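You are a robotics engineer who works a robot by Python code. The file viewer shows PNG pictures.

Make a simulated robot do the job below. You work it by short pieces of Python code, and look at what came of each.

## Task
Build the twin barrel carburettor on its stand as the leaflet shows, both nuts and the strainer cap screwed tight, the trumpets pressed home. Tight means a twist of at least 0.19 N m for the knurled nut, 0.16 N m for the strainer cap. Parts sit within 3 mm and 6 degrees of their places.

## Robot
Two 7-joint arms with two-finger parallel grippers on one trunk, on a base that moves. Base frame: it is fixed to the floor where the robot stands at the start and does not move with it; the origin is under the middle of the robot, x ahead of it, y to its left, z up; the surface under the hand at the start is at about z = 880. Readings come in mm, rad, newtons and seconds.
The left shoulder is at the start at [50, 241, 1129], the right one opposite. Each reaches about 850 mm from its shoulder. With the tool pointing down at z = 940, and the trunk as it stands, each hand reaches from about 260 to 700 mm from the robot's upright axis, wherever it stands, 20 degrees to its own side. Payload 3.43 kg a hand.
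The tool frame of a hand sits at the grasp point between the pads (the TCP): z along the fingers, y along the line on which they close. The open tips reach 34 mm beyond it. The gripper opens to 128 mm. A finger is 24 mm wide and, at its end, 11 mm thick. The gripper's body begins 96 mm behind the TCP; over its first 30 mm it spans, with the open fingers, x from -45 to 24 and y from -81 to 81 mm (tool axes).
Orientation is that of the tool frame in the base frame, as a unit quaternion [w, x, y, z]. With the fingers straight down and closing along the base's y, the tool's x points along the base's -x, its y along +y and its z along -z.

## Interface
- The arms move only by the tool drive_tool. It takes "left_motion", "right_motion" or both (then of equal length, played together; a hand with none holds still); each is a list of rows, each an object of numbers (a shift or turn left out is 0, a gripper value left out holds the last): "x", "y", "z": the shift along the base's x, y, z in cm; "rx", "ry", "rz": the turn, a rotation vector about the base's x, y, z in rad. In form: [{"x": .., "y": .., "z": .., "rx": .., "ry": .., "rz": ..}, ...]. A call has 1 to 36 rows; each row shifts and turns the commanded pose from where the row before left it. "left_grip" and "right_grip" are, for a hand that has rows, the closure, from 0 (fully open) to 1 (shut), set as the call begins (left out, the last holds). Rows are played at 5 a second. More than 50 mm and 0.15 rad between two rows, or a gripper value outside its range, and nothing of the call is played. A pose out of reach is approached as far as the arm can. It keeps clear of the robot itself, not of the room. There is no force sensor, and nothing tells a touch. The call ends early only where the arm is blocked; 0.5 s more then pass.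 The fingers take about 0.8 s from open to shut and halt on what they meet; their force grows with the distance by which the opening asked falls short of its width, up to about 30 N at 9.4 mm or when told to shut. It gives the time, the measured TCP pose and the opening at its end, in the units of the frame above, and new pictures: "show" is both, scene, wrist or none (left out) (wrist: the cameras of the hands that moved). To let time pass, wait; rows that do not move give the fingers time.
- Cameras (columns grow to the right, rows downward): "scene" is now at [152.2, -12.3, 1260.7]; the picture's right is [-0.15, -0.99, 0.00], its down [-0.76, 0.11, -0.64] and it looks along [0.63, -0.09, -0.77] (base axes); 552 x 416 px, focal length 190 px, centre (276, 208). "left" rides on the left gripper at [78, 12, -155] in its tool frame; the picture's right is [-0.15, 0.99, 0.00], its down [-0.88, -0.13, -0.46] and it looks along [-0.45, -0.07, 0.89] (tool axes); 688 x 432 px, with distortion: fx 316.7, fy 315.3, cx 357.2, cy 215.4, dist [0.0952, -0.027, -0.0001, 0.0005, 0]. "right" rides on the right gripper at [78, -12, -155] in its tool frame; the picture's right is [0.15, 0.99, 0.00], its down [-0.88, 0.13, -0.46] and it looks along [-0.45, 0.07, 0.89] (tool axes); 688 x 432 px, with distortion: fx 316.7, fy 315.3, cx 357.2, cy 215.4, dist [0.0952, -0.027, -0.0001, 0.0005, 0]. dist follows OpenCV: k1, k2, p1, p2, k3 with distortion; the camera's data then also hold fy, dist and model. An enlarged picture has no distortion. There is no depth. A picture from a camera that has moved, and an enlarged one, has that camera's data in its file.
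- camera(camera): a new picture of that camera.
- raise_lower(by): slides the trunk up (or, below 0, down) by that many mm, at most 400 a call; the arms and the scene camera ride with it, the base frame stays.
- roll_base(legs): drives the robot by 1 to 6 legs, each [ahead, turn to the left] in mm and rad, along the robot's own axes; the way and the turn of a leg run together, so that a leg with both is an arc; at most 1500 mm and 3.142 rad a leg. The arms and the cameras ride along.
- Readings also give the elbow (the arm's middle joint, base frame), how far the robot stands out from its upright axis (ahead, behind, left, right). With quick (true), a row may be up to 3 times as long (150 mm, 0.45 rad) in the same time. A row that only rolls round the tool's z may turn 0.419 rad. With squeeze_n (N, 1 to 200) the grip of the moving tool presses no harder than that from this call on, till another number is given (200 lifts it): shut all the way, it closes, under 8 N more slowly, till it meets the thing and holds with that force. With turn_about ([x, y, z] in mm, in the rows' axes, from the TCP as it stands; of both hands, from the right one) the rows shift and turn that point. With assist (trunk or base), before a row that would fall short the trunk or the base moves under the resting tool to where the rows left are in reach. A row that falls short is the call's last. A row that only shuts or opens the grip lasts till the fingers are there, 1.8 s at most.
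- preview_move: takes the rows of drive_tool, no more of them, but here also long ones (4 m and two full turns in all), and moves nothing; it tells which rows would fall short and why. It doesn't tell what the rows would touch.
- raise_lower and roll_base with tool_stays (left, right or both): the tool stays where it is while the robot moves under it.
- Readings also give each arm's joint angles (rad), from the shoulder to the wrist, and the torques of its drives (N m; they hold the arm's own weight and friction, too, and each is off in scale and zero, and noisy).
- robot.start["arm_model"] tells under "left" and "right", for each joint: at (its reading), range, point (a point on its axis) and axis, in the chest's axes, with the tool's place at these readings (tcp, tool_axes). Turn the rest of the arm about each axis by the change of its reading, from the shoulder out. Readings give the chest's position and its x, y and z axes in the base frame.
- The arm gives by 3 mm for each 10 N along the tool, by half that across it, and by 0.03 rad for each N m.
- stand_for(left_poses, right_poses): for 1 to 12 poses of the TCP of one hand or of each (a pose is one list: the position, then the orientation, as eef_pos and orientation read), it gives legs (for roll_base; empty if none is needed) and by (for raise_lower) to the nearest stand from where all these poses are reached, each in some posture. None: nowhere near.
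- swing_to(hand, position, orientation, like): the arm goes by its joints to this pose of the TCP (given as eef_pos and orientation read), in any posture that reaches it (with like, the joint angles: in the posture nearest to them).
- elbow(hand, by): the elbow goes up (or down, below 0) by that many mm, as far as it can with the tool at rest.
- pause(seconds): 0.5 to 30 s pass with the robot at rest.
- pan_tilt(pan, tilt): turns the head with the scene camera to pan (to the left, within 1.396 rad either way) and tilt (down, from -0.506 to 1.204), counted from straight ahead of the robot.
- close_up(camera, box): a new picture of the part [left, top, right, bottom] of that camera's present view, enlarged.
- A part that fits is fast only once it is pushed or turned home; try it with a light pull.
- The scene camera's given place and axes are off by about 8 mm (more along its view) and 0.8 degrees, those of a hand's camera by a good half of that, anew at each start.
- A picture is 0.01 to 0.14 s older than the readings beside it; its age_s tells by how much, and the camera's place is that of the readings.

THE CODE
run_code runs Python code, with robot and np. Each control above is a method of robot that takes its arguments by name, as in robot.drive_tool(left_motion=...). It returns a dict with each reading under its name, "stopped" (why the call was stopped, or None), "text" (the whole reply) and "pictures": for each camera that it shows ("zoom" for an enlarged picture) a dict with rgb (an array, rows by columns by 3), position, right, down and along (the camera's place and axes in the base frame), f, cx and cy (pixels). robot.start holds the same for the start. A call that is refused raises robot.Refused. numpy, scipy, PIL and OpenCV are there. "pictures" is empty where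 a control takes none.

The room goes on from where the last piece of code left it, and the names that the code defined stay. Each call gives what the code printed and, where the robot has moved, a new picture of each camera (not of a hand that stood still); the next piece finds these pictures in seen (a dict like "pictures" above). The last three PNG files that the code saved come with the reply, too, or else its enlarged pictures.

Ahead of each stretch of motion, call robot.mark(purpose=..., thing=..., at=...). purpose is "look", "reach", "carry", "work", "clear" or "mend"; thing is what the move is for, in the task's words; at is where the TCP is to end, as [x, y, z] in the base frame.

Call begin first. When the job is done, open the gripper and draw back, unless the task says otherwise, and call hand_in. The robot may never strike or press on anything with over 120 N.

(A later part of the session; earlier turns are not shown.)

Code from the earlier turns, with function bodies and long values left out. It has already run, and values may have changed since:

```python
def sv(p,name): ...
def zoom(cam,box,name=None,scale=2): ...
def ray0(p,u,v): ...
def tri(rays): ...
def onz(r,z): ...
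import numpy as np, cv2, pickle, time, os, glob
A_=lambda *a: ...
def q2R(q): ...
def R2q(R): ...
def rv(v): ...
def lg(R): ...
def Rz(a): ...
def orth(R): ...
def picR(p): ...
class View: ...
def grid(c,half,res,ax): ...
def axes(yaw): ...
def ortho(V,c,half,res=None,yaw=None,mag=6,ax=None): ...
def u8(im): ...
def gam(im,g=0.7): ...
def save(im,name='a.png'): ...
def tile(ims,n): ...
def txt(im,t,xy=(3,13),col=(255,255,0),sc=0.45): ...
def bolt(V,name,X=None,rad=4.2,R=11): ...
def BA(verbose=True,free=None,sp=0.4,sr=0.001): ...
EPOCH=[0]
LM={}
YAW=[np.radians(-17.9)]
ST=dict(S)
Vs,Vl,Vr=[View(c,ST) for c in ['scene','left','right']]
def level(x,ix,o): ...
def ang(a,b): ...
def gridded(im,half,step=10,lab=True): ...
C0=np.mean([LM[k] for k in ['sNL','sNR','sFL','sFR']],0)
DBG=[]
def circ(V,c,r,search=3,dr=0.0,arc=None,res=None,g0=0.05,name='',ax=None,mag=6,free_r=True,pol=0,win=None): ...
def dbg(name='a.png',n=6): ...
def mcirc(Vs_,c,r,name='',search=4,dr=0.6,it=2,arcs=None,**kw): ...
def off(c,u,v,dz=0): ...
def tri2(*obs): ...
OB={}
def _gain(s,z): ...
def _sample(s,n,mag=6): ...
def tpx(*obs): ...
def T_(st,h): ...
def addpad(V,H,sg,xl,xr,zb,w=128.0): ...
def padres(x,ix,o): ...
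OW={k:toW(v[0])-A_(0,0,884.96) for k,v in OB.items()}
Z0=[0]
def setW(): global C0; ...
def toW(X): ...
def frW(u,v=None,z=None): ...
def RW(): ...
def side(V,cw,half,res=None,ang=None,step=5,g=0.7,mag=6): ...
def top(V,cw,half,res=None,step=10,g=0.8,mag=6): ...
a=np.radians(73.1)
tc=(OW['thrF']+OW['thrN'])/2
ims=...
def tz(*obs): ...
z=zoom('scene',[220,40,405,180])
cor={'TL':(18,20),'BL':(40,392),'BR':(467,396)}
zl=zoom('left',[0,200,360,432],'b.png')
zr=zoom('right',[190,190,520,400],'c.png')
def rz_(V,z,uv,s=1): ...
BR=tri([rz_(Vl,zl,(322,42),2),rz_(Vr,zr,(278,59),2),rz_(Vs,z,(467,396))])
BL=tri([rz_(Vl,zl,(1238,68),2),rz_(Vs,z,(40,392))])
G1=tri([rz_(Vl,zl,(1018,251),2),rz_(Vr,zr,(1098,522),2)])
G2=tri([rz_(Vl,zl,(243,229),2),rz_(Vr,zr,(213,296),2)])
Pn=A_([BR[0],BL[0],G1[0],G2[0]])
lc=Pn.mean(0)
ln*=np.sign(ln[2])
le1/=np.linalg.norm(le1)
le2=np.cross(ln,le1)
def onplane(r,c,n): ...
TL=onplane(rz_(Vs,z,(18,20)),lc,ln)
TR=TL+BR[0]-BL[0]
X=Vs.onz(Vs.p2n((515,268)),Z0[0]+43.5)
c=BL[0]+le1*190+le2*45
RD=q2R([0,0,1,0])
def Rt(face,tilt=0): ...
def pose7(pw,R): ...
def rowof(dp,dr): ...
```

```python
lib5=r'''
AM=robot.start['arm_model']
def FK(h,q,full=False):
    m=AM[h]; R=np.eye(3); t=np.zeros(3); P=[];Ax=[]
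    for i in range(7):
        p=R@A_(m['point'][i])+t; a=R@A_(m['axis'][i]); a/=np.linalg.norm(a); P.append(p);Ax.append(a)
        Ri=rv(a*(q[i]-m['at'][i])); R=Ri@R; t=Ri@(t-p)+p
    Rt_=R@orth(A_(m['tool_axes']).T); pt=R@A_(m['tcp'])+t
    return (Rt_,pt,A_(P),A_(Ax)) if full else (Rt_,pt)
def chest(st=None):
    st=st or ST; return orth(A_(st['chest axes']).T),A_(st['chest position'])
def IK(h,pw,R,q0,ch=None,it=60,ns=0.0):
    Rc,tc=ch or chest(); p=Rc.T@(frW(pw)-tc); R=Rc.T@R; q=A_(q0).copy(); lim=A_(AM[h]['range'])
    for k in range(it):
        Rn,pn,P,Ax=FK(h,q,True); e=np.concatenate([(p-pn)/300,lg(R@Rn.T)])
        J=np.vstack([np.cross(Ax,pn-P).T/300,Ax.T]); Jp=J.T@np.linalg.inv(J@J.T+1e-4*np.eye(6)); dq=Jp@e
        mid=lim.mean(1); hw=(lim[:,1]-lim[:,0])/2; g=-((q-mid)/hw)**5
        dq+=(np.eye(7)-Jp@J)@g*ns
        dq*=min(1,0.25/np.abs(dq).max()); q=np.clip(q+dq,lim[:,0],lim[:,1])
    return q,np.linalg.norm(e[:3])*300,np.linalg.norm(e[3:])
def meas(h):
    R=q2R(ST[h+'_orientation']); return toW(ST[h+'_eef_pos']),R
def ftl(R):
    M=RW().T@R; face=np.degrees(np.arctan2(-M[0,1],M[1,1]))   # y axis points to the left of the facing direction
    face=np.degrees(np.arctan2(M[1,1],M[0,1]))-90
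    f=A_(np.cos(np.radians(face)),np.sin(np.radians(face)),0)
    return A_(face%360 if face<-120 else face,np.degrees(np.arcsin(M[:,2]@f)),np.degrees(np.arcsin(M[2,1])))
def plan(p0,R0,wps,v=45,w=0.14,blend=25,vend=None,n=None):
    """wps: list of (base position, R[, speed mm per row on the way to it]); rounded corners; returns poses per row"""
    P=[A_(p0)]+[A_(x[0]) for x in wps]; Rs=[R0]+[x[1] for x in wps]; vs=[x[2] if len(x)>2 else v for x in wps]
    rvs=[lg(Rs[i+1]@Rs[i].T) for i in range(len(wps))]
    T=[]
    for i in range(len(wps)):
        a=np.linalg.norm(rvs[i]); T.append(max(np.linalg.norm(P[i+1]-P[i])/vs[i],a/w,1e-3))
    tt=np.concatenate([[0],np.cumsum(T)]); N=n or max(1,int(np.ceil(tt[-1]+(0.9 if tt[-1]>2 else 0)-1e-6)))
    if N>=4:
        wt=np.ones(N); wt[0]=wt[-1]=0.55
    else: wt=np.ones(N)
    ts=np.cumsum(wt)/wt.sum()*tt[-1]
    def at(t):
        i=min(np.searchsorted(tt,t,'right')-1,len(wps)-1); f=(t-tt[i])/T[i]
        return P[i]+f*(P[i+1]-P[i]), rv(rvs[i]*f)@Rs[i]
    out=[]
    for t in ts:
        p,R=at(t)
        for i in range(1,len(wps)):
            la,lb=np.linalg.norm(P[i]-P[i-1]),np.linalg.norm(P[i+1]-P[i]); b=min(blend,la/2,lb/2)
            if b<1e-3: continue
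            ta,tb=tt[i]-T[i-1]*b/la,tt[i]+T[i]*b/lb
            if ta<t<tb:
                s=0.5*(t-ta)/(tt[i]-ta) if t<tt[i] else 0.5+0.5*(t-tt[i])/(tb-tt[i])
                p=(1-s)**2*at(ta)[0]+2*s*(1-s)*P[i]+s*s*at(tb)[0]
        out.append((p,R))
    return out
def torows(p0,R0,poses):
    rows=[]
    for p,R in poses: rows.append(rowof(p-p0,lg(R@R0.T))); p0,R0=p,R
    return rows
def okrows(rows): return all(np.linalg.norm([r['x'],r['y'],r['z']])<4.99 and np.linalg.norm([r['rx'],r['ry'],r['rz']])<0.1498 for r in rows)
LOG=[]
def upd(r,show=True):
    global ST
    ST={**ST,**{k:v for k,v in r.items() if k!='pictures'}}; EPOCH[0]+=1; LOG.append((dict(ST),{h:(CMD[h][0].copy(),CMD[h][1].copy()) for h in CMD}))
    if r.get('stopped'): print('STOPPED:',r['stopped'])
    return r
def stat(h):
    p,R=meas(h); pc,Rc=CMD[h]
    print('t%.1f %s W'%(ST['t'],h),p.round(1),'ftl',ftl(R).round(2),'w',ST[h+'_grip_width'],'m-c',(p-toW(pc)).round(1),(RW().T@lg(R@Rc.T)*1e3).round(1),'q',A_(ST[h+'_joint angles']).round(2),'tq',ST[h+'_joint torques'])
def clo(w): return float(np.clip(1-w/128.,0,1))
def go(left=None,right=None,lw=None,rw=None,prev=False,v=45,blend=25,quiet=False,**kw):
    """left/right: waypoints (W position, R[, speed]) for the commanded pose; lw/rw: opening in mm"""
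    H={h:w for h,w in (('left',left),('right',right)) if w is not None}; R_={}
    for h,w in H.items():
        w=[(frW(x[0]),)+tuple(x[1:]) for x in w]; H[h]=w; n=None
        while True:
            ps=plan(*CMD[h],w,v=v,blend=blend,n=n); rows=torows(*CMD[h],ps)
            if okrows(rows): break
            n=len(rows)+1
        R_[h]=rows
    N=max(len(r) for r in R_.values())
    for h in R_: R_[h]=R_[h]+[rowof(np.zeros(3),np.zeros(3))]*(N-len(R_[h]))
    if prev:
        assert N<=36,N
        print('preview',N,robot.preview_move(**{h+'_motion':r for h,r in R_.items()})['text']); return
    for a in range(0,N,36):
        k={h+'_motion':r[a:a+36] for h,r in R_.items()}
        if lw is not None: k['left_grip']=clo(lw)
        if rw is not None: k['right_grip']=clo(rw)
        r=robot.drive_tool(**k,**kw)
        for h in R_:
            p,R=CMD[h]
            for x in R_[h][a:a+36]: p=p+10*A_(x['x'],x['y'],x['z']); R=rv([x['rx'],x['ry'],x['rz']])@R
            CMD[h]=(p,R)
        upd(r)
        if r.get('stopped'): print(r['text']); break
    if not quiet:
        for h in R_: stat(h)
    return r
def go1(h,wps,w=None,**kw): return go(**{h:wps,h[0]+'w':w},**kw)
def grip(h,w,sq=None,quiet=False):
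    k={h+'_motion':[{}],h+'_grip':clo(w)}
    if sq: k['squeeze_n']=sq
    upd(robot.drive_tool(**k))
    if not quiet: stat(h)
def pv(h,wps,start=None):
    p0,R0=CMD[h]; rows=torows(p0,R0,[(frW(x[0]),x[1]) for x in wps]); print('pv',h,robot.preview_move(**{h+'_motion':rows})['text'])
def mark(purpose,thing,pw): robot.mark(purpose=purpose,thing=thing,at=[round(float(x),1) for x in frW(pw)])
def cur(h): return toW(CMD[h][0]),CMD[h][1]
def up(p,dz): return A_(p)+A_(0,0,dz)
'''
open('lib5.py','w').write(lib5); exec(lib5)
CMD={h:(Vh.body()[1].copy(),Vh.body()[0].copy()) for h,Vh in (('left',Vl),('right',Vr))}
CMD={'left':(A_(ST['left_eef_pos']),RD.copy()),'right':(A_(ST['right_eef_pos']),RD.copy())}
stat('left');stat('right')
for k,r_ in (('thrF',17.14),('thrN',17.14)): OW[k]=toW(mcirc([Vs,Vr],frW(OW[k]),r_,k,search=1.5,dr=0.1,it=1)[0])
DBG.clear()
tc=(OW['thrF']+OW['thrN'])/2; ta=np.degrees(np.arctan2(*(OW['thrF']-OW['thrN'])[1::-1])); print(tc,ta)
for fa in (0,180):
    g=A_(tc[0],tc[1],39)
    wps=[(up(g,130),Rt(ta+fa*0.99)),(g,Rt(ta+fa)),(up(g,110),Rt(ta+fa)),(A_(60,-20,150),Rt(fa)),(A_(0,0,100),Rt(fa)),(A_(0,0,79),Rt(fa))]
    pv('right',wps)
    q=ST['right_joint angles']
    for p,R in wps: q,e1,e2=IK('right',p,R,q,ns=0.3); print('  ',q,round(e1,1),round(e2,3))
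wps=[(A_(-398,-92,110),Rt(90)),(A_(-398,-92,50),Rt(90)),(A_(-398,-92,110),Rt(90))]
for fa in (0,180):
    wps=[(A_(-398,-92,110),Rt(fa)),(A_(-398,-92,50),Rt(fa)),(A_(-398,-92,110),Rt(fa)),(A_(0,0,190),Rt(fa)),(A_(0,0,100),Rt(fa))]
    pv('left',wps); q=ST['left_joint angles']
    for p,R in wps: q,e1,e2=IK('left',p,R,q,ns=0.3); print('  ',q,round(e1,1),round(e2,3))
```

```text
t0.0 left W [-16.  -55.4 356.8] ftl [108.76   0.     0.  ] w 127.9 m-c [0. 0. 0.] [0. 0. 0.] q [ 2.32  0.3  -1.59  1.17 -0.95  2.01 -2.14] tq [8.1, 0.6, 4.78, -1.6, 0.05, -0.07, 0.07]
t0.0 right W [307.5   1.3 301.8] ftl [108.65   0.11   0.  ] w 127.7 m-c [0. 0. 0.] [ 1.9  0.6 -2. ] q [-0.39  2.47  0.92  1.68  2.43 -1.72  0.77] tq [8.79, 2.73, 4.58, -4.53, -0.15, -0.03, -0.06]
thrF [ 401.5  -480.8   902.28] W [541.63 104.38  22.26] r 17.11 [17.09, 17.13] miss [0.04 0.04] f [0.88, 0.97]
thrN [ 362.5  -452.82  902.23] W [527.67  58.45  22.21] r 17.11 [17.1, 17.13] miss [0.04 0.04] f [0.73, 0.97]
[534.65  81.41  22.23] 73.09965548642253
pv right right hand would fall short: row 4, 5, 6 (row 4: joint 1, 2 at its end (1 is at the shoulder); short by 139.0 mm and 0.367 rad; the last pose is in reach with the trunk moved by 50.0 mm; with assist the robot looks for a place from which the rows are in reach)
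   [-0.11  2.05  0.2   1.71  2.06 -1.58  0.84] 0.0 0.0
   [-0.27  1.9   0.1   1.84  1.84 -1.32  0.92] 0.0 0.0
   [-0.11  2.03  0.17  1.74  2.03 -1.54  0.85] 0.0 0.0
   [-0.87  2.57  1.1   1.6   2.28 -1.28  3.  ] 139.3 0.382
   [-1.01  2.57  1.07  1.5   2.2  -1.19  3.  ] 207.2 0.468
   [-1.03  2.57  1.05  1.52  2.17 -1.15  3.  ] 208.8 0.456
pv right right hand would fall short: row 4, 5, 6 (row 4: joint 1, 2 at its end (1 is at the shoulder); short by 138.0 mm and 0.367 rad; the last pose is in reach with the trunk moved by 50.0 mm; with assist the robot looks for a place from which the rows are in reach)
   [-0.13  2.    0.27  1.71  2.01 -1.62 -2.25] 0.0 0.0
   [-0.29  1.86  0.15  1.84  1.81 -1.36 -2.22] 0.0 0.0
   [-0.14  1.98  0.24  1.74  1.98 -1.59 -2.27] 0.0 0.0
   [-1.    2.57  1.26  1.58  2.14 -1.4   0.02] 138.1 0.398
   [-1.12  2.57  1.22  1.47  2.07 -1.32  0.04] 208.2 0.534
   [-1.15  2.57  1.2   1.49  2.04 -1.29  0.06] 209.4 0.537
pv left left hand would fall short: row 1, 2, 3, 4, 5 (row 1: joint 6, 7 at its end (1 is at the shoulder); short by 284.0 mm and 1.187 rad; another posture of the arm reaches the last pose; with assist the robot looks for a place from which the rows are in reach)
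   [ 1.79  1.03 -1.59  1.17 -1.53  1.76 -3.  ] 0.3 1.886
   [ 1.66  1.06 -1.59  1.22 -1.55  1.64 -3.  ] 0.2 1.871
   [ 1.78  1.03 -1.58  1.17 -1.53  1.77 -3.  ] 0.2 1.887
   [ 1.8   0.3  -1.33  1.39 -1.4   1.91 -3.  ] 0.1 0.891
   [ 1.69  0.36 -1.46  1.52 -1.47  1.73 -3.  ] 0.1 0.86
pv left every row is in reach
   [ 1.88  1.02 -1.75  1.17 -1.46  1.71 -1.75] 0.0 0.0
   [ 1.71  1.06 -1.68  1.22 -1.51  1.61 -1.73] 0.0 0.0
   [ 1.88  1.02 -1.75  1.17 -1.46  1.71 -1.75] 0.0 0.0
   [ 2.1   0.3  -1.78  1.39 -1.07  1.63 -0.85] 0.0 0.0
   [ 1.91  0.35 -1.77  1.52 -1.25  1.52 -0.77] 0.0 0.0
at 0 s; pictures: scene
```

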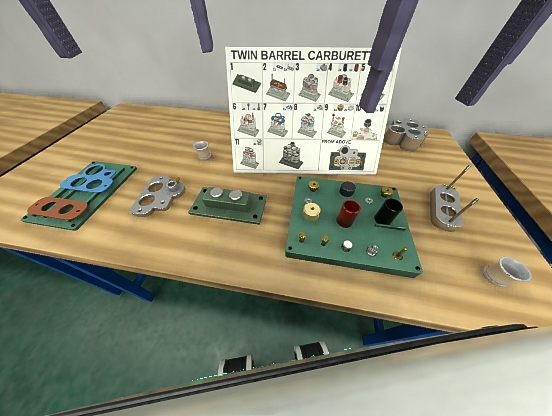

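```python
g=A_(tc[0],tc[1],39); q0=A_(ST['right_joint angles'])
def pathinfo(h,q0,q1):
    Rc,tc_=chest()
    for s in np.linspace(0,1,7):
        R,p,P,Ax=FK(h,q0+s*(q1-q0),True)
        print('   %.2f tcp'%s,toW(Rc@p+tc_).round(0),'toolz',(RW().T@R[:,2]).round(2),'elbow',toW(Rc@P[3]+tc_).round(0),'wrist',toW(Rc@P[5]+tc_).round(0))
for seed in ([1.6,1.2,-1.6,1.7,1.8,-1.5,-2.2],[2.2,1.2,-2.2,1.7,2.0,-1.5,-2.2],[1.2,1.2,-1.2,1.7,1.6,-1.5,-2.2]):
    q1,e1,e2=IK('right',up(g,160),Rt(ta+180),seed); print(q1,e1,e2); pathinfo('right',q0,q1)
    q=q1
    for p,R in [(g,Rt(ta+180)),(A_(0,0,150),Rt(180)),(A_(0,0,79),Rt(180))]:
        q,e1,e2=IK('right',p,R,q,ns=0.1); print('     ->',q,round(e1,1))
```

```text
[ 2.2   1.35 -1.71  1.65  1.76 -2.01 -2.18] 5.32124291778759 0.02254860554978772
   0.00 tcp [307.   0. 303.] toolz [-0. -0. -1.] elbow [ 563. -146.  479.] wrist [307.   0. 539.]
   0.17 tcp [454.  26. 336.] toolz [-0.03  0.14 -0.99] elbow [ 640. -224.  460.] wrist [462.  -8. 569.]
   0.33 tcp [566.  15. 310.] toolz [-0.14  0.17 -0.98] elbow [ 698. -270.  398.] wrist [598. -25. 541.]
   0.50 tcp [610.  14. 247.] toolz [-0.26  0.13 -0.96] elbow [ 727. -271.  323.] wrist [672. -16. 472.]
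   0.67 tcp [592.  33. 192.] toolz [-0.32  0.04 -0.95] elbow [ 728. -233.  270.] wrist [669.  24. 415.]
   0.83 tcp [553.  61. 175.] toolz [-0.24 -0.02 -0.97] elbow [ 711. -179.  261.] wrist [610.  66. 404.]
   1.00 tcp [531.  85. 199.] toolz [-0.01  0.02 -1.  ] elbow [ 686. -140.  299.] wrist [535.  81. 435.]
     -> [ 1.62  1.5  -1.54  1.84  1.59 -1.65 -2.18] 0.0
     -> [ 1.9  -0.07 -1.6   1.09  1.88 -1.68 -0.08] 0.0
     -> [ 1.76 -0.04 -1.63  1.18  1.77 -1.58 -0.03] 0.0
[ 2.54  1.32 -2.13  1.65  1.83 -1.94 -2.2 ] 2.2300177457843823e-13 7.300828123142782e-16
   0.00 tcp [307.   0. 303.] toolz [-0. -0. -1.] elbow [ 563. -146.  479.] wrist [307.   0. 539.]
   0.17 tcp [466.  24. 336.] toolz [-0.05  0.15 -0.99] elbow [ 646. -234.  458.] wrist [478. -10. 570.]
   0.33 tcp [579.  11. 300.] toolz [-0.2   0.17 -0.97] elbow [ 705. -283.  386.] wrist [625. -29. 528.]
   0.50 tcp [607.  13. 226.] toolz [-0.35  0.11 -0.93] elbow [ 731. -276.  305.] wrist [691. -13. 445.]
   0.67 tcp [572.  37. 174.] toolz [-0.4   0.   -0.92] elbow [ 728. -227.  258.] wrist [667.  36. 390.]
   0.83 tcp [532.  63. 166.] toolz [-0.27 -0.06 -0.96] elbow [ 708. -173.  267.] wrist [596.  76. 393.]
   1.00 tcp [535.  81. 199.] toolz [ 0. -0. -1.] elbow [ 687. -152.  322.] wrist [535.  81. 435.]
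     -> [ 1.68  1.49 -1.61  1.84  1.6  -1.64 -2.18] 0.0
     -> [ 1.9  -0.07 -1.6   1.09  1.89 -1.68 -0.08] 0.0
     -> [ 1.76 -0.04 -1.63  1.18  1.77 -1.58 -0.03] 0.0
[ 2.11  1.35 -1.6   1.65  1.74 -2.01 -2.17] 10.309956373207694 0.04369017129703331
   0.00 tcp [307.   0. 303.] toolz [-0. -0. -1.] elbow [ 563. -146.  479.] wrist [307.   0. 539.]
   0.17 tcp [451.  26. 336.] toolz [-0.03  0.14 -0.99] elbow [ 639. -221.  460.] wrist [458.  -7. 569.]
   0.33 tcp [562.  18. 312.] toolz [-0.13  0.17 -0.98] elbow [ 696. -266.  400.] wrist [592. -23. 543.]
   0.50 tcp [608.  17. 251.] toolz [-0.25  0.14 -0.96] elbow [ 726. -269.  327.] wrist [666. -15. 478.]
   0.67 tcp [594.  35. 197.] toolz [-0.31  0.06 -0.95] elbow [ 728. -232.  273.] wrist [667.  22. 421.]
   0.83 tcp [555.  64. 178.] toolz [-0.24 -0.   -0.97] elbow [ 711. -179.  260.] wrist [611.  64. 407.]
   1.00 tcp [528.  89. 199.] toolz [-0.03  0.03 -1.  ] elbow [ 685. -138.  294.] wrist [535.  81. 435.]
     -> [ 1.59  1.49 -1.51  1.84  1.59 -1.65 -2.18] 0.0
     -> [ 1.9  -0.07 -1.6   1.09  1.88 -1.68 -0.08] 0.0
     -> [ 1.76 -0.04 -1.63  1.18  1.77 -1.58 -0.03] 0.0
at 0 s; pictures: none, as the robot has not moved
```

```python
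hov=up(g,160); Rg=Rt(ta+180)
q1,e1,e2=IK('right',hov,Rg,[2.54,1.32,-2.2,1.65,1.83,-1.9,-2.2]); print(q1,e1)
mark('reach','throttle body',g)
r=robot.swing_to(hand='right',position=[float(x) for x in frW(hov)],orientation=R2q(Rg),like=[float(x) for x in q1])
CMD['right']=(frW(hov),Rg); upd(r); print(r['text']); stat('right')
```

```text
[ 2.58  1.31 -2.17  1.65  1.84 -1.93 -2.2 ] 1.2409095402129099e-13
t: 5.8
left_eef_pos: [429.7, 98.7, 1236.7]
left_orientation: [0.0, 0.0, 1.0, 0.0]
left_grip_width: 127.9
left_joint angles: [2.32, 0.304, -1.597, 1.173, -0.951, 2.005, -2.14]
left_joint torques: [8.21, 0.11, 4.88, -1.62, 0.03, -0.02, 0.08]
left_elbow: [271.2, 314.0, 1336.2]
right_eef_pos: [381.3, -466.1, 1078.6]
right_orientation: [-0.002, 0.951, -0.308, 0.001]
right_grip_width: 127.7
right_joint angles: [2.503, 1.325, -2.077, 1.658, 1.822, -1.951, -2.189]
right_joint torques: [8.34, -8.54, 6.68, -1.49, -0.17, -0.05, -0.07]
right_elbow: [110.6, -538.4, 1200.5]
trunk travel left (down, up): [-300.0, 101.0]
robot x, y, heading: [2.5, -2.0, 0.003]
stands out: [476.0, 280.0, 378.0, 597.0]
chest position: [-0.8, 0.3, 1129.8]
chest axes: [[1.0, 0.0, 0.0], [0.0, 1.0, 0.0], [0.0, 0.0, 1.0]]
head pan, tilt: [-0.148, 0.883]
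t5.8 right W [534.2  80.5 198.6] ftl [-107.13   -0.04   -0.25] w 127.7 m-c [-0.4 -0.9 -0.4] [ 1.9  4.  -4. ] q [ 2.5   1.32 -2.08  1.66  1.82 -1.95 -2.19] tq [8.34, -8.54, 6.68, -1.49, -0.17, -0.05, -0.07]
at 6 s; pictures: scene, right
```

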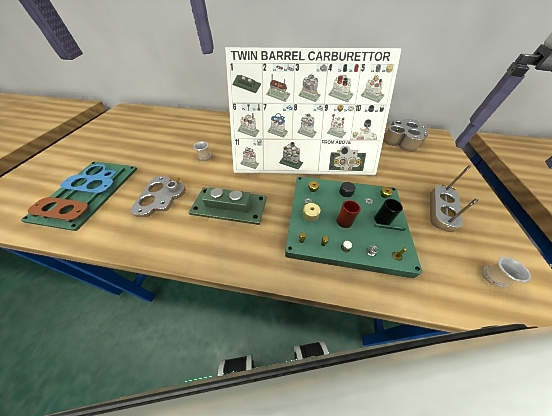

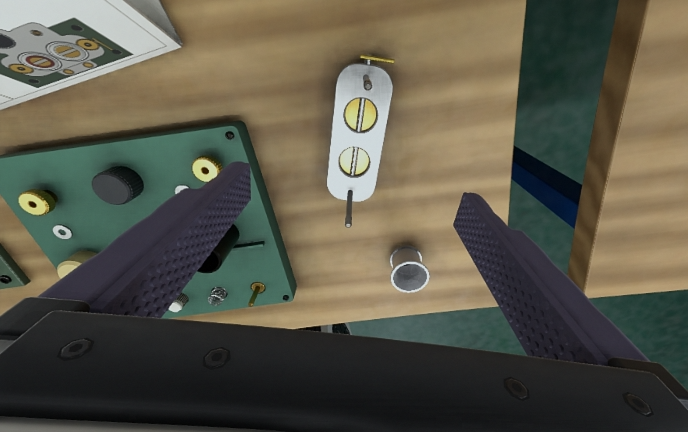

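```python
lib6=r'''
BOLTS=['tFL','tFR','tNL','tNR','sNR','sNL','sFR','sFL','gNL','gNR','gFL','gFR']
def boltarea(V,k):
    d=LM[k]-V.pose()[1]; c=abs(d[2])/np.linalg.norm(d); s=np.sqrt(1-c*c); r,h=(5.75,2.3) if k[0]=='s' else (3.85,2.0)
    return np.pi*r*r*c+2*r*h*s
def look(cam,skip=(),circles=True,show=True,maxd=700,only=None):
    V=View(cam,ST); ims=[]
    for k in BOLTS:
        if k in skip or (only and k not in only) or not V.vis(LM[k],8) or np.linalg.norm(LM[k]-V.pose()[1])>maxd: continue
        u=V.n2p(V.norm(LM[k])).astype(int); pt=V.full['rgb'][max(0,u[1]-9):u[1]+10,max(0,u[0]-9):u[0]+10].astype(float)
        if ((pt[...,1]-pt[...,0]>4)&(pt[...,1]>=pt[...,2]-2)).mean()<0.15: continue
        im=bolt(V,k,rad=5.4 if k[0]=='s' else 3.7)
        if k in V.obs:
            a=V.lastarea/boltarea(V,k)
            if not 0.91<a<1.12: V.obs.pop(k); txt(im,'REJ',(3,45),(255,0,0))
            txt(im,'%.2f'%a,(3,28))
        ims.append(cv2.resize(im,(130,130),interpolation=cv2.INTER_AREA))
    if circles:
        for k,r in CL.items():
            if k in skip or not V.vis(LM[k],10) or np.linalg.norm(LM[k]-V.pose()[1])>480 or cam=='scene': continue
            c,rr,f,rms=circ(V,LM[k],r,2.5,name=k); im=DBG.pop()
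            if f>0.85 and abs(rr-r)<0.2: V.obs[k]=(V.norm(c),0.15)
            else: txt(im,'REJ',(3,45),(255,0,0),0.9)
            ims.append(cv2.resize(im,(130,130),interpolation=cv2.INTER_AREA))
    V.ims=ims
    return V
def drop(*ks):
    for k in ks: CL.pop(k,None)
'''
s=open('lib.py').read(); s=s[s.index('def bolt('):s.index('def BA(')].replace("V.obs[name]=","V.lastarea=a; V.obs[name]=")
exec(s); open('lib6.py','w').write(s+lib6); exec(lib6)
CL={k:OB[k][1] for k in ['jet1','jet2','strainer','float','red','wL','wR','thrF','thrN','covR','covHR','covP','covHL']}
for k in CL:
    LM[k]=frW(OW[k])
    for V in (Vs,Vl,Vr):
        if k in V.co: V.obs[k]=(V.co[k],0.15 if V.cam!='scene' else 0.25)
BA(False); setW()
S1=look('scene',skip=['sFL']); R1=look('right')
save(tile(S1.ims+R1.ims,10),'b.png')
BA(); setW(); print(C0,Z0,np.degrees(YAW[0]),LM['pad'])
zoom('scene',[345,60,410,106],'a.png')
z=zoom('right',[290,40,440,240],'c.png')
```

```text
scene [-7.32  4.86  1.05 -7.86  3.18  4.21] sd [0.52 0.57 0.59 1.17 1.08 1.01]
left [-1.73 -0.19  1.88 12.36  0.26  2.19] sd [0.32 0.29 0.5  1.46 1.22 0.87]
right [ 0.78  1.91  7.1   0.38 -3.88  4.81] sd [0.27 0.29 0.48 1.23 1.26 0.82]
0 scene n 17 rms 0.03 dp [-0.07  0.03  0.03 -0.01  0.02 -0.05] []
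1 left n 20 rms 0.03 dp [-0.04  0.03 -0.18 -0.25  0.52  0.58] []
2 right n 14 rms 0.03 dp [-0.16  0.05  0.06  0.05 -0.04 -1.07] []
3 scene n 8 rms 0.02 dp [ 0.06  0.02 -0.05  0.03  0.07 -0.02] []
4 right n 4 rms 0.03 dp [ 0.21 -0.13  0.15  0.04 -0.08  0.18] []
[476.53  65.56 891.54] [np.float64(880.2434570480686)] -18.78887266391338 [11.68  0.85 33.82]
at 6 s; pictures: b.png, a.png, c.png
```

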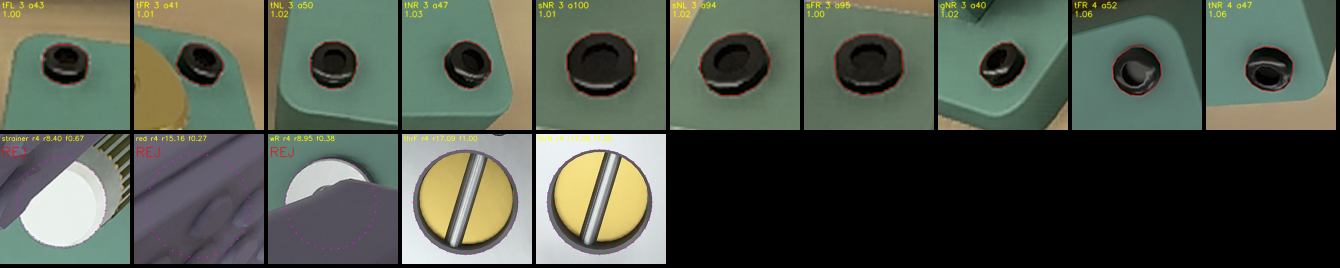

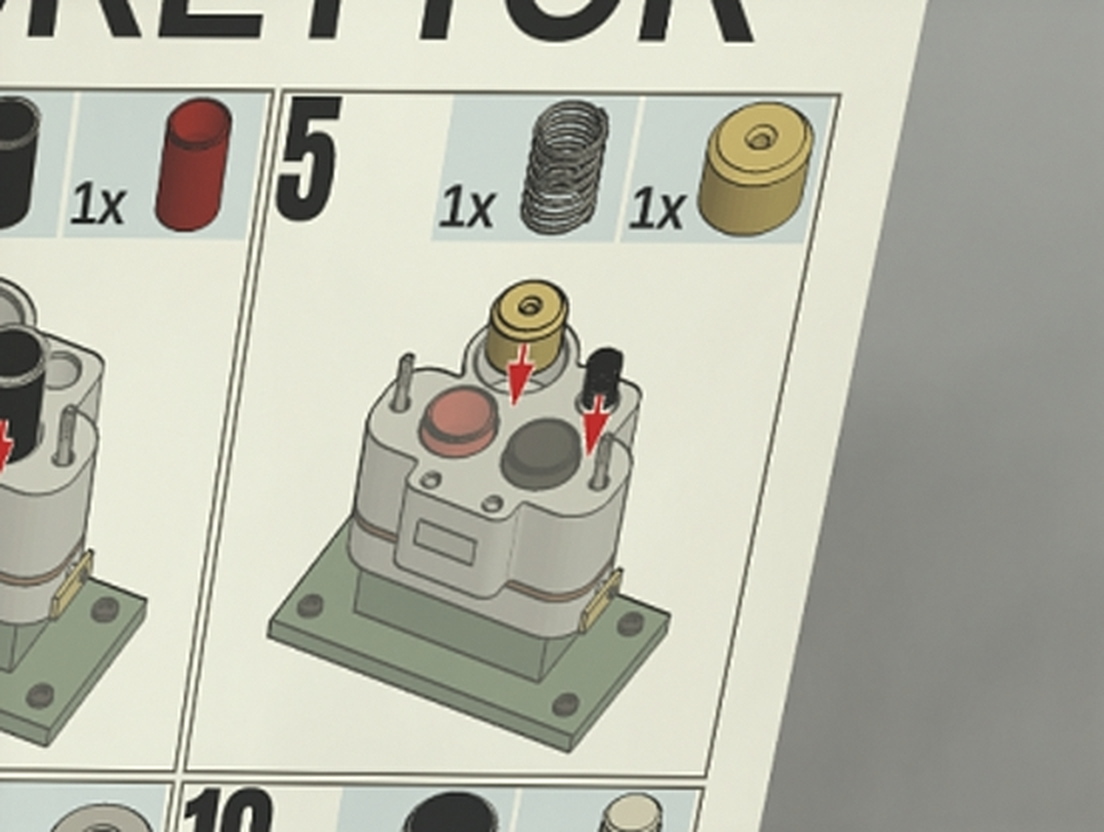

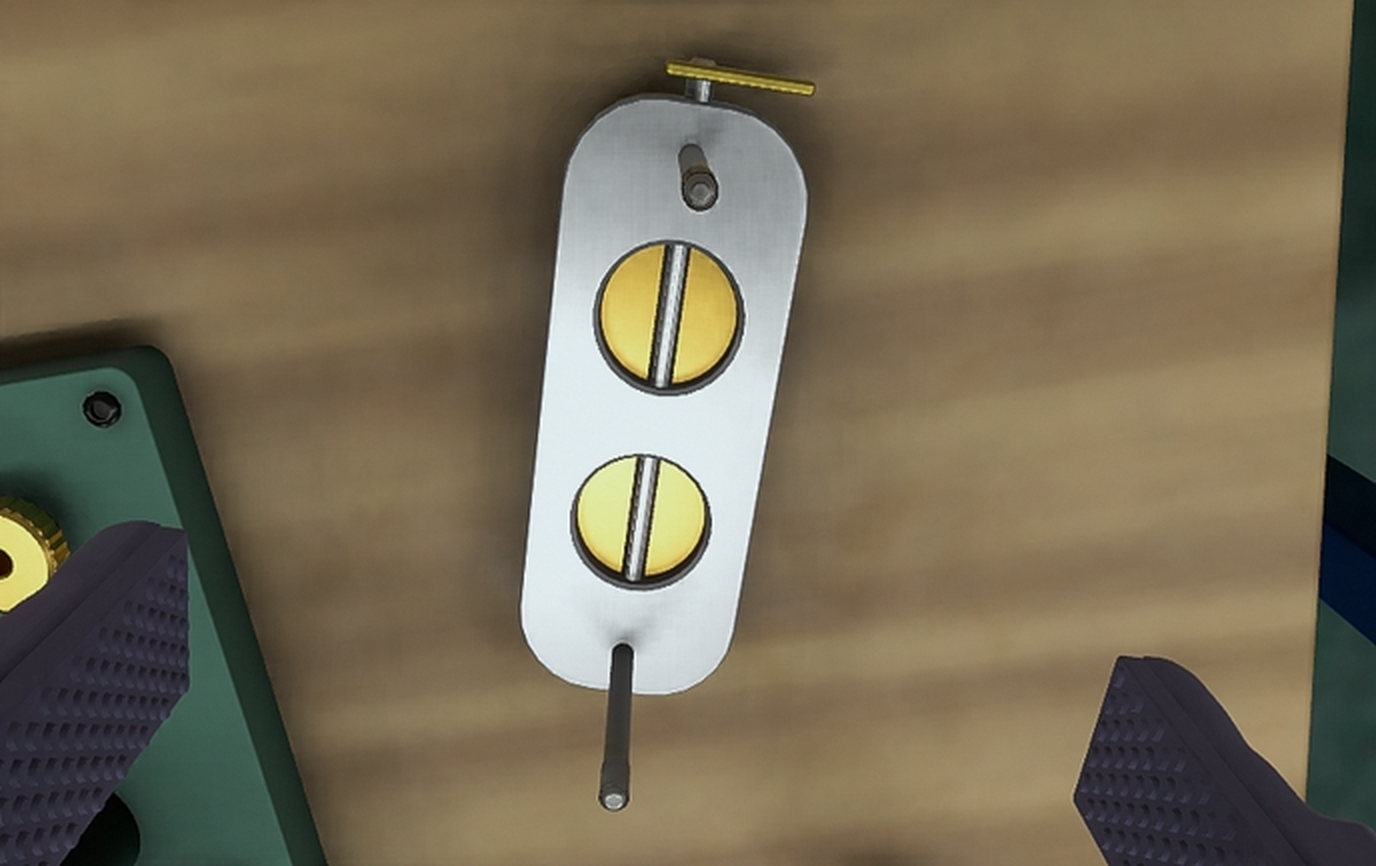

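```python
F,N_=toW(LM['thrF']),toW(LM['thrN']); tc=(F+N_)/2; ta=np.degrees(np.arctan2(*(F-N_)[1::-1])); print(tc,ta)
g=A_(tc[0],tc[1],39); Rg=Rt(ta+180)
lw_=[(A_(-300,-85,190),Rt(165)),(A_(-395,-92,85),Rt(180))]
go(left=lw_,right=[(up(g,25),Rg,30),(g,Rg,12)],prev=True)
mark('reach','throttle body',g)
r=go(left=lw_,right=[(up(g,25),Rg,30),(g,Rg,12)],lw=72,rw=76)
R2=look('right'); L2=look('left'); save(tile(R2.ims+L2.ims,10),'b.png'); BA(2); setW()
def tp(V):
    R,t=V.body(); return toW(t),R
for V in (R2,L2): print(tp(V)[0],ftl(tp(V)[1]))
```

```text
[534.18  81.31  22.22] 73.10470417321484
preview 12 every row is in reach
t8.7 left W [-396.   -91.9   84.4] ftl [179.98  -0.04  -0.25] w 71.7 m-c [-1.   0.1 -0.6] [ 4.4 -0.7 -0.3] q [ 2.07  1.   -2.14  1.21 -1.27  1.53 -1.76] tq [8.39, -6.71, 6.32, -0.06, -0.07, -0.11, 0.11]
t8.7 right W [534.7  81.9  38.8] ftl [-106.85    0.04   -0.11] w 76.2 m-c [ 0.5  0.6 -0.2] [-0.   2.   0.8] q [ 2.25  1.48 -2.21  1.84  1.64 -1.6  -2.18] tq [7.61, -7.49, 7.03, -0.75, -0.12, -0.02, -0.09]
scene [-7.54  4.68  1.12 -8.14  3.59  4.6 ] sd [0.47 0.51 0.5  0.99 0.89 0.85]
left [-1.67 -0.19  1.73 12.34  0.4   2.15] sd [0.26 0.25 0.44 1.24 1.04 0.73]
right [ 0.77  1.95  6.93  0.73 -4.06  5.06] sd [0.24 0.26 0.45 1.11 1.12 0.71]
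5 right n 2 rms 0.05 dp [-0.4   0.44  0.15  0.08  0.03  0.24] []
6 left n 4 rms 0.05 dp [-0.28  0.06  0.06 -0.21  0.19  0.65] []
[534.55  81.21  39.37] [-106.76    0.12    0.03]
[-395.65  -92.83   84.88] [180.    -0.15  -0.18]
at 9 s; pictures: scene, right, left, b.png
```

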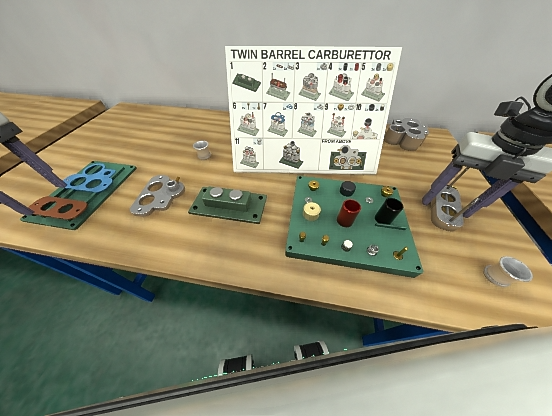

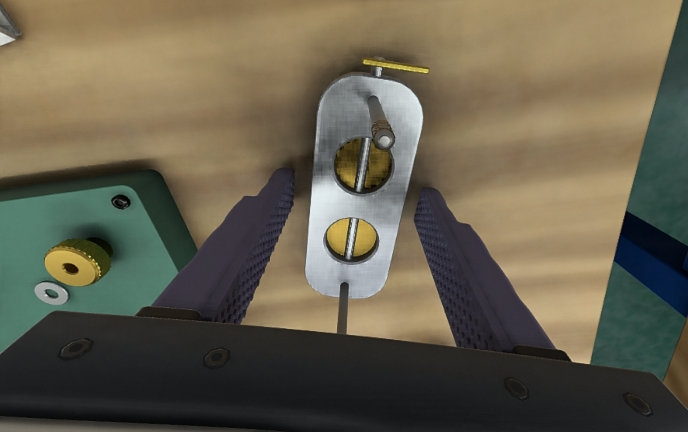

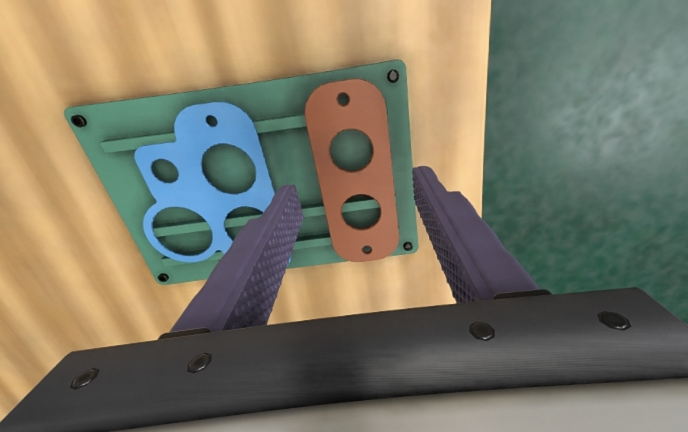

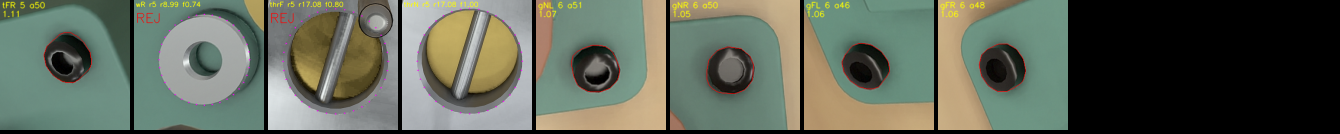

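```python
drop('thrF','thrN')
grip('right',0)
wps=[(up(g,105),Rg,30),(A_(380,20,155),Rt(225)),(A_(90,-5,150),Rt(182)),(A_(0,0,135),Rt(180),30),(A_(0,0,98),Rt(180),15)]
go(right=wps,prev=True)
mark('carry','throttle body',(0,0,79))
r=go(right=wps,blend=40)
R3=look('right'); S3=look('scene',skip=['sFL']); save(tile(R3.ims+S3.ims,10),'b.png'); BA(2); setW(); print(tp(R3)[0],ftl(tp(R3)[1]))
```

```text
t9.9 right W [535.   81.8  39.1] ftl [-106.82    0.14   -0.07] w 53.9 m-c [ 0.7  0.7 -0.3] [-2.   2.   0.8] q [ 2.25  1.48 -2.21  1.84  1.64 -1.6  -2.18] tq [7.74, -7.08, 7.17, -0.79, -0.08, 0.01, -0.06]
preview 21 every row is in reach
t14.5 right W [-1.1 -0.2 97.2] ftl [179.85  -0.16  -0.03] w 53.9 m-c [-1.1 -0.2 -0.8] [ 0.5 -2.8 -2.6] q [ 2.03 -0.1  -1.98  1.16  2.19 -1.38 -0.14] tq [15.76, 2.8, 5.79, -3.93, -0.11, 0.02, -0.02]
scene [-7.66  4.79  1.06 -8.14  3.59  4.53] sd [0.41 0.47 0.47 0.89 0.79 0.74]
left [-1.69 -0.17  1.73 12.45  0.31  2.04] sd [0.26 0.25 0.44 1.22 1.04 0.72]
right [ 0.82  1.96  6.86  0.68 -4.18  5.11] sd [0.23 0.26 0.44 1.06 1.09 0.68]
7 right n 2 rms 0.05 dp [ 0.32 -0.36  0.2   0.01 -0.2  -0.43] []
8 scene n 8 rms 0.02 dp [-0.01 -0.02 -0.01  0.07 -0.01 -0.01] []
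[-0.72  0.34 97.47] [179.91  -0.11   0.04]
at 14 s; pictures: scene, right, b.png
```

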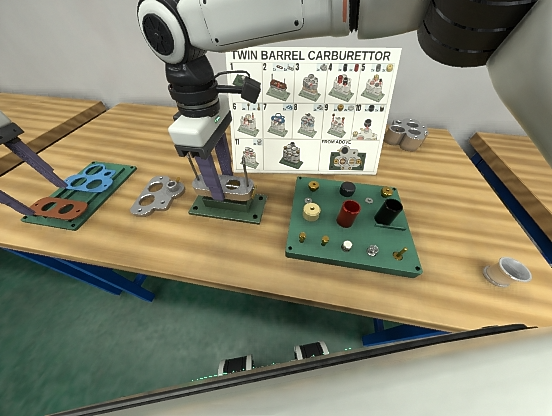

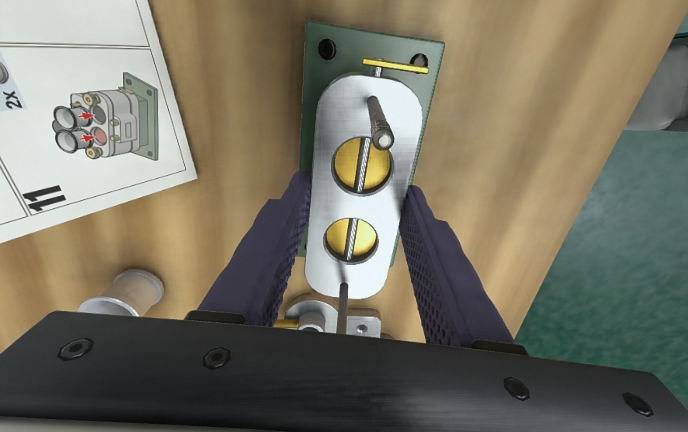

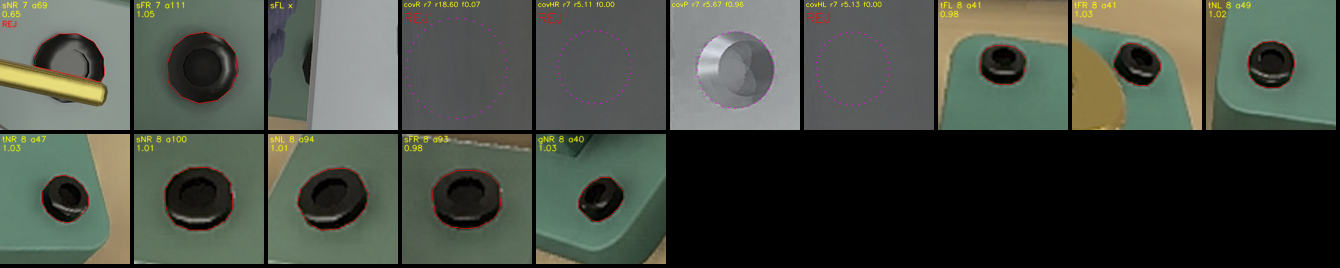

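```python
def cw(V,pw,r,search=2.5,dr=0,name='',**kw):
    c,rr,f,rms=circ(V,frW(pw),r,search,dr,name=name,**kw); c=toW(c); print(name,V.cam,c.round(2),'r %.2f f %.2f rms %.2f'%(rr,f,rms)); return c
a=cw(R3,(23.5,0,80.4),17.1,name='R'); b=cw(R3,(-24.5,0,80.4),17.1,name='L'); cw(S3,(23.5,0,80.4),17.1,name='R')
print((a+b)/2,np.linalg.norm(a-b),np.degrees(np.arctan2(*(a-b)[1::-1])))
dbg('a.png'); zoom('right',[560,0,688,170],'b.png',1.5); zoom('scene',[180,160,272,229],'c.png')
```

```text
R right [23.62  0.23 80.4 ] r 17.17 f 0.91 rms 0.04
L right [-24.37   0.39  80.4 ] r 17.12 f 0.99 rms 0.05
R scene [23.68  0.66 80.4 ] r 17.09 f 0.82 rms 0.08
[-0.38  0.31 80.4 ] 47.99917299808136 -0.1972457633889529
at 14 s; pictures: a.png, b.png, c.png
```

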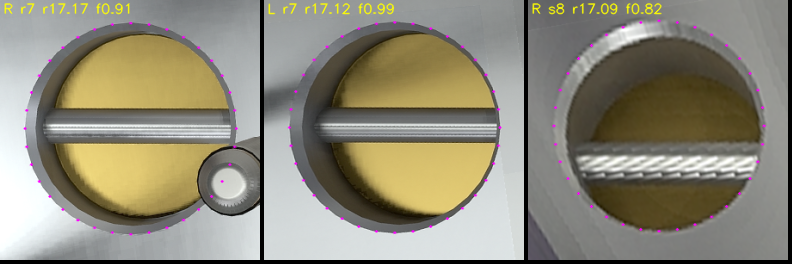

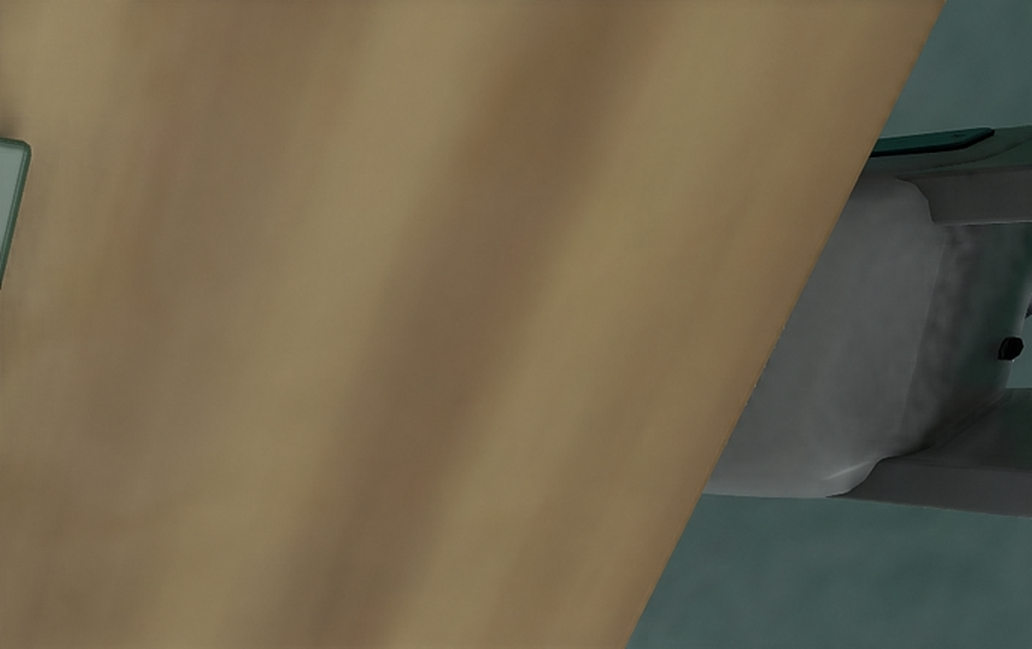

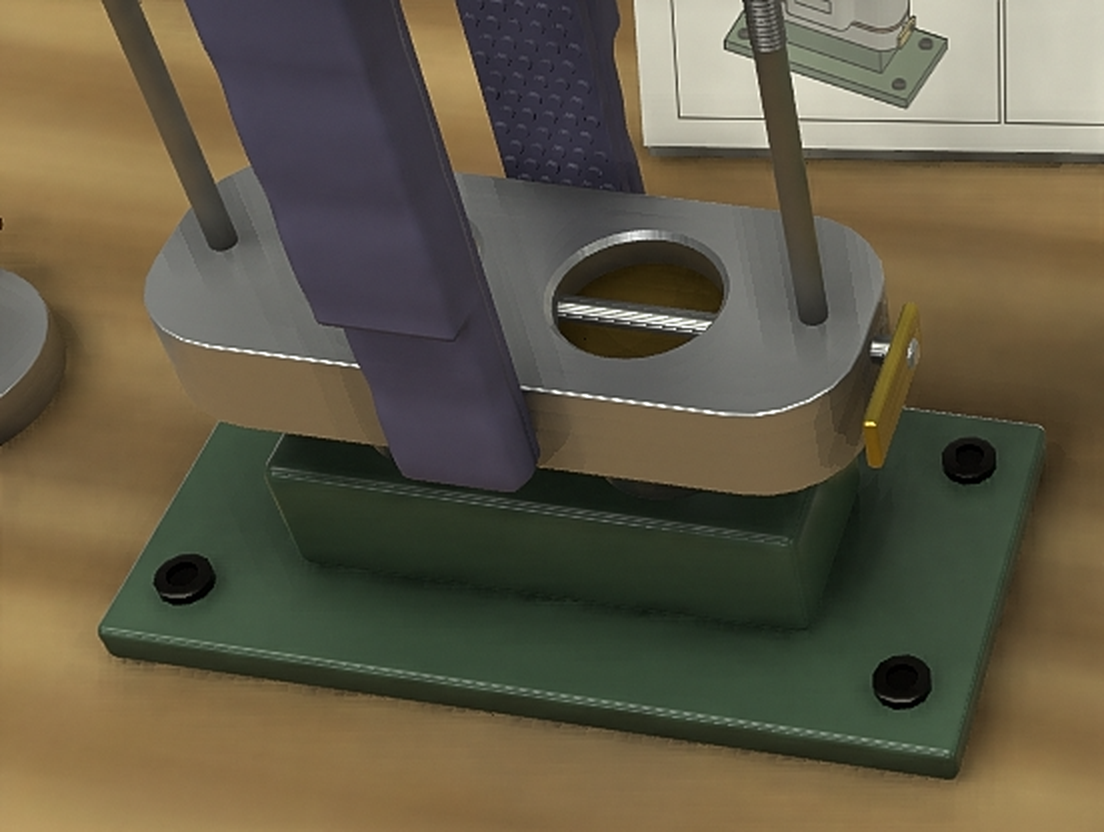

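```python
def rel(h,d,dyaw=0,v=8,via=None,**kw):
    p,R=cur(h); R2_=Rz(np.radians(dyaw))@R; d=A_(d); wps=[]
    if via is not None: wps.append((p+A_(d[0],d[1],via),R2_,v))
    wps.append((p+d,R2_,v)); return go1(h,wps,blend=0,**kw)
mark('carry','throttle body',(0,0,78))
r=rel('right',(0.35,-0.35,-19.6),0.15,v=5,via=-4)
R4=look('right',circles=False); S4=View('scene',ST); S4.dp=S3.dp+np.r_[S3.tb-S4.tb,lg(S3.Rb@S4.Rb.T)]
X,_=mcirc([R4,S4],frW(24,0,62.2),17.1,'R',search=2,dr=0,it=1); cw(R4,(-24,0,62.2),17.1); dbg('a.png')
print(S4.tb-S3.tb,lg(S3.Rb@S4.Rb.T))
```

```text
t15.6 right W [-0.6  1.  78.6] ftl [180.42   0.07   0.09] w 53.9 m-c [-1.   1.2  0.1] [-1.6  1.2  4.8] q [ 2.   -0.1  -1.99  1.18  2.16 -1.35 -0.13] tq [14.56, 2.7, 5.14, -4.09, -0.31, -0.22, -0.01]
R [470.26  42.63 941.49] W [24.06  1.11 61.75] r 17.12 [17.08, 17.09] miss [0.19 0.19] f [0.92, 0.84]
 right [-23.86   0.9   62.2 ] r 17.09 f 0.98 rms 0.04
[-0.2  0.   0.1] [-0.  0.  0.]
at 16 s; pictures: scene, right, a.png
```

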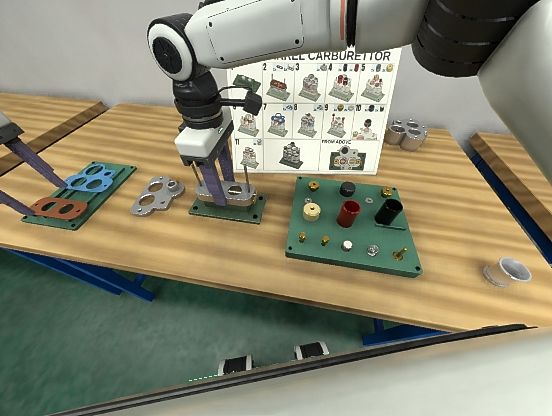

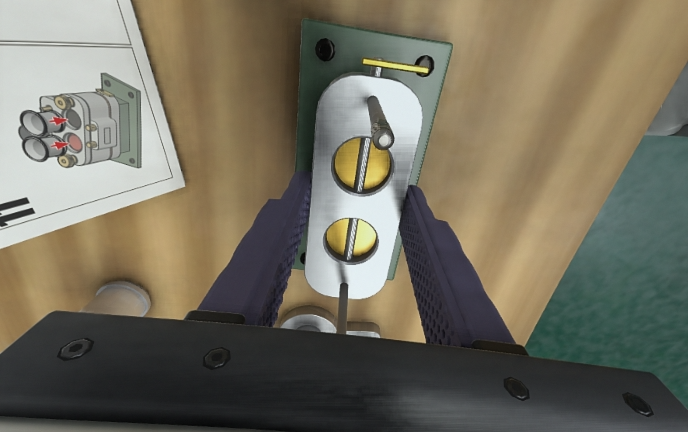

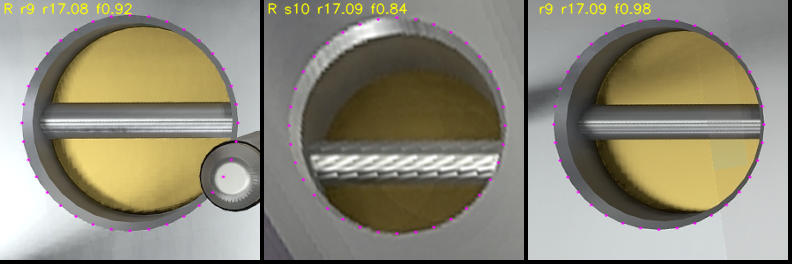

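```python
BA(2); setW()
for k,uv in {'a':(630,130),'b':(650,130),'c':(686,134),'d':(660,72),'e':(668,58),'f':(686,55),'g':(686,90)}.items():
    o,d=R3.ray(R3.p2n(uv)); print(k,[ (o+d*(y-o[1])/d[1]).round(0).tolist() for y in (80,0,-80)],[(o+d*(x-o[0])/d[0]).round(0).tolist() for x in (150,50)])
L3=look('left'); BA(1); setW()
zb=20.4
for k,u,r_ in (('brownR',-374.4,15.5),('brownL',-422.4,15.5),('brownHR',-340.4,4.3),('brownHL',-456.4,4.3)):
    cw(L3,(u,-92.1,zb),r_,1.5,0.3,name=k)
for k,u,r_ in (('brownR',-374.4,14.9),('brownL',-422.4,14.9),('brownHR',-340.4,3.65),('brownHL',-456.4,3.65)):
    mcirc([Vl,L3],frW(u,-92.1,19.6),r_,k,search=1,dr=0.1,it=1)
dbg('a.png')
save(tile([top(L3,(-398,-30,17.5),(80,100),0.2),top(L3,(-398,-30,20.4),(80,100),0.2)],2),'b.png')
z=zoom('right',[560,0,688,170]); save(gam(z['rgb'].astype(float),0.5),'c.png')
```

```text
scene [-7.77  4.76  1.09 -8.01  3.66  4.63] sd [0.41 0.47 0.47 0.89 0.79 0.74]
left [-1.65 -0.14  1.74 12.23  0.21  2.04] sd [0.25 0.25 0.44 1.22 1.03 0.72]
right [ 0.85  2.    6.84  0.61 -4.34  5.25] sd [0.23 0.26 0.44 1.06 1.08 0.68]
8 scene n 8 rms 0.02 dp [-0.01 -0.02 -0.01  0.07 -0.01 -0.01] []
9 right n 1 rms 0.05 dp [-0.53 -0.22 -0.04 -0.07  0.22 -0.28] []
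a [[278.0, 80.0, 881.0], [439.0, 0.0, 1095.0], [600.0, -80.0, 1310.0]] [[150.0, 144.0, 710.0], [50.0, 194.0, 576.0]]
b [[271.0, 80.0, 889.0], [438.0, 0.0, 1096.0], [606.0, -80.0, 1304.0]] [[150.0, 138.0, 738.0], [50.0, 186.0, 614.0]]
c [[265.0, 80.0, 907.0], [438.0, 0.0, 1099.0], [611.0, -80.0, 1290.0]] [[150.0, 133.0, 781.0], [50.0, 179.0, 670.0]]
d [[138.0, 80.0, 719.0], [422.0, 0.0, 1076.0], [706.0, -80.0, 1432.0]] [[150.0, 77.0, 733.0], [50.0, 105.0, 607.0]]
e [[79.0, 80.0, 651.0], [415.0, 0.0, 1067.0], [751.0, -80.0, 1484.0]] [[150.0, 63.0, 739.0], [50.0, 87.0, 615.0]]
f [[63.0, 80.0, 656.0], [413.0, 0.0, 1068.0], [762.0, -80.0, 1479.0]] [[150.0, 60.0, 758.0], [50.0, 83.0, 641.0]]
g [[185.0, 80.0, 809.0], [428.0, 0.0, 1087.0], [670.0, -80.0, 1365.0]] [[150.0, 92.0, 768.0], [50.0, 125.0, 654.0]]
scene [-7.92  4.68  1.33 -8.02  4.17  4.76] sd [0.4  0.47 0.46 0.86 0.76 0.71]
left [-1.72 -0.05  1.9  12.16 -0.14  1.96] sd [0.25 0.24 0.43 1.17 0.99 0.69]
right [ 0.82  2.09  6.9   0.73 -4.75  5.33] sd [0.23 0.25 0.44 1.05 1.07 0.67]
0 scene n 17 rms 0.04 dp [-0.07  0.07  0.03 -0.09  0.04 -0.06] []
1 left n 20 rms 0.03 dp [ 0.39  0.26 -0.41 -0.27  0.27 -0.18] []
2 right n 14 rms 0.02 dp [ 0.12  0.08 -0.04  0.09 -0.37 -1.09] []
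3 scene n 8 rms 0.02 dp [ 0.07  0.02 -0.05  0.02  0.06 -0.  ] []
4 right n 4 rms 0.04 dp [ 0.3  -0.56  0.04 -0.41 -0.1   0.04] []
5 right n 2 rms 0.06 dp [-0.4   0.5   0.12  0.06  0.04  0.24] []
6 left n 4 rms 0.03 dp [-0.24 -0.39 -0.04 -0.43  0.22  0.23] []
7 right n 2 rms 0.05 dp [ 0.5  -0.42  0.18 -0.08 -0.29 -0.26] []
8 scene n 8 rms 0.02 dp [-0.01 -0.03 -0.    0.08 -0.   -0.01] []
9 right n 1 rms 0.06 dp [-0.5  -0.36 -0.04 -0.13  0.21 -0.26] []
11 left n 4 rms 0.02 dp [-0.16  0.83  0.21  0.42  0.06  0.61] []
brownR left [-375.76  -92.18   20.4 ] r 15.72 f 1.00 rms 0.03
brownL left [-423.76  -92.18   20.4 ] r 15.73 f 0.99 rms 0.04
brownHR left [-341.8   -92.18   20.4 ] r 4.47 f 1.00 rms 0.01
brownHL left [-457.79  -92.17   20.4 ] r 4.47 f 0.89 rms 0.01
brownR [510.67 450.06 900.77] W [-374.66  -92.34   20.99] r 14.85 [14.97, 14.86] miss [0.01 0.01] f [0.81, 0.65]
brownL [526.67 496.48 899.42] W [-423.76  -92.18   19.64] r 14.91 [14.9, 14.92] miss [0.02 0.02] f [0.89, 0.96]
brownHR [500.23 418.9  899.4 ] W [-341.8   -92.16   19.63] r 3.65 [3.64, 3.66] miss [0.02 0.02] f [0.99, 0.91]
brownHL [537.69 528.78 899.24] W [-457.89  -92.16   19.46] r 3.66 [3.65, 3.66] miss [0. 0.] f [0.88, 1.0]
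at 16 s; pictures: a.png, b.png, c.png
```

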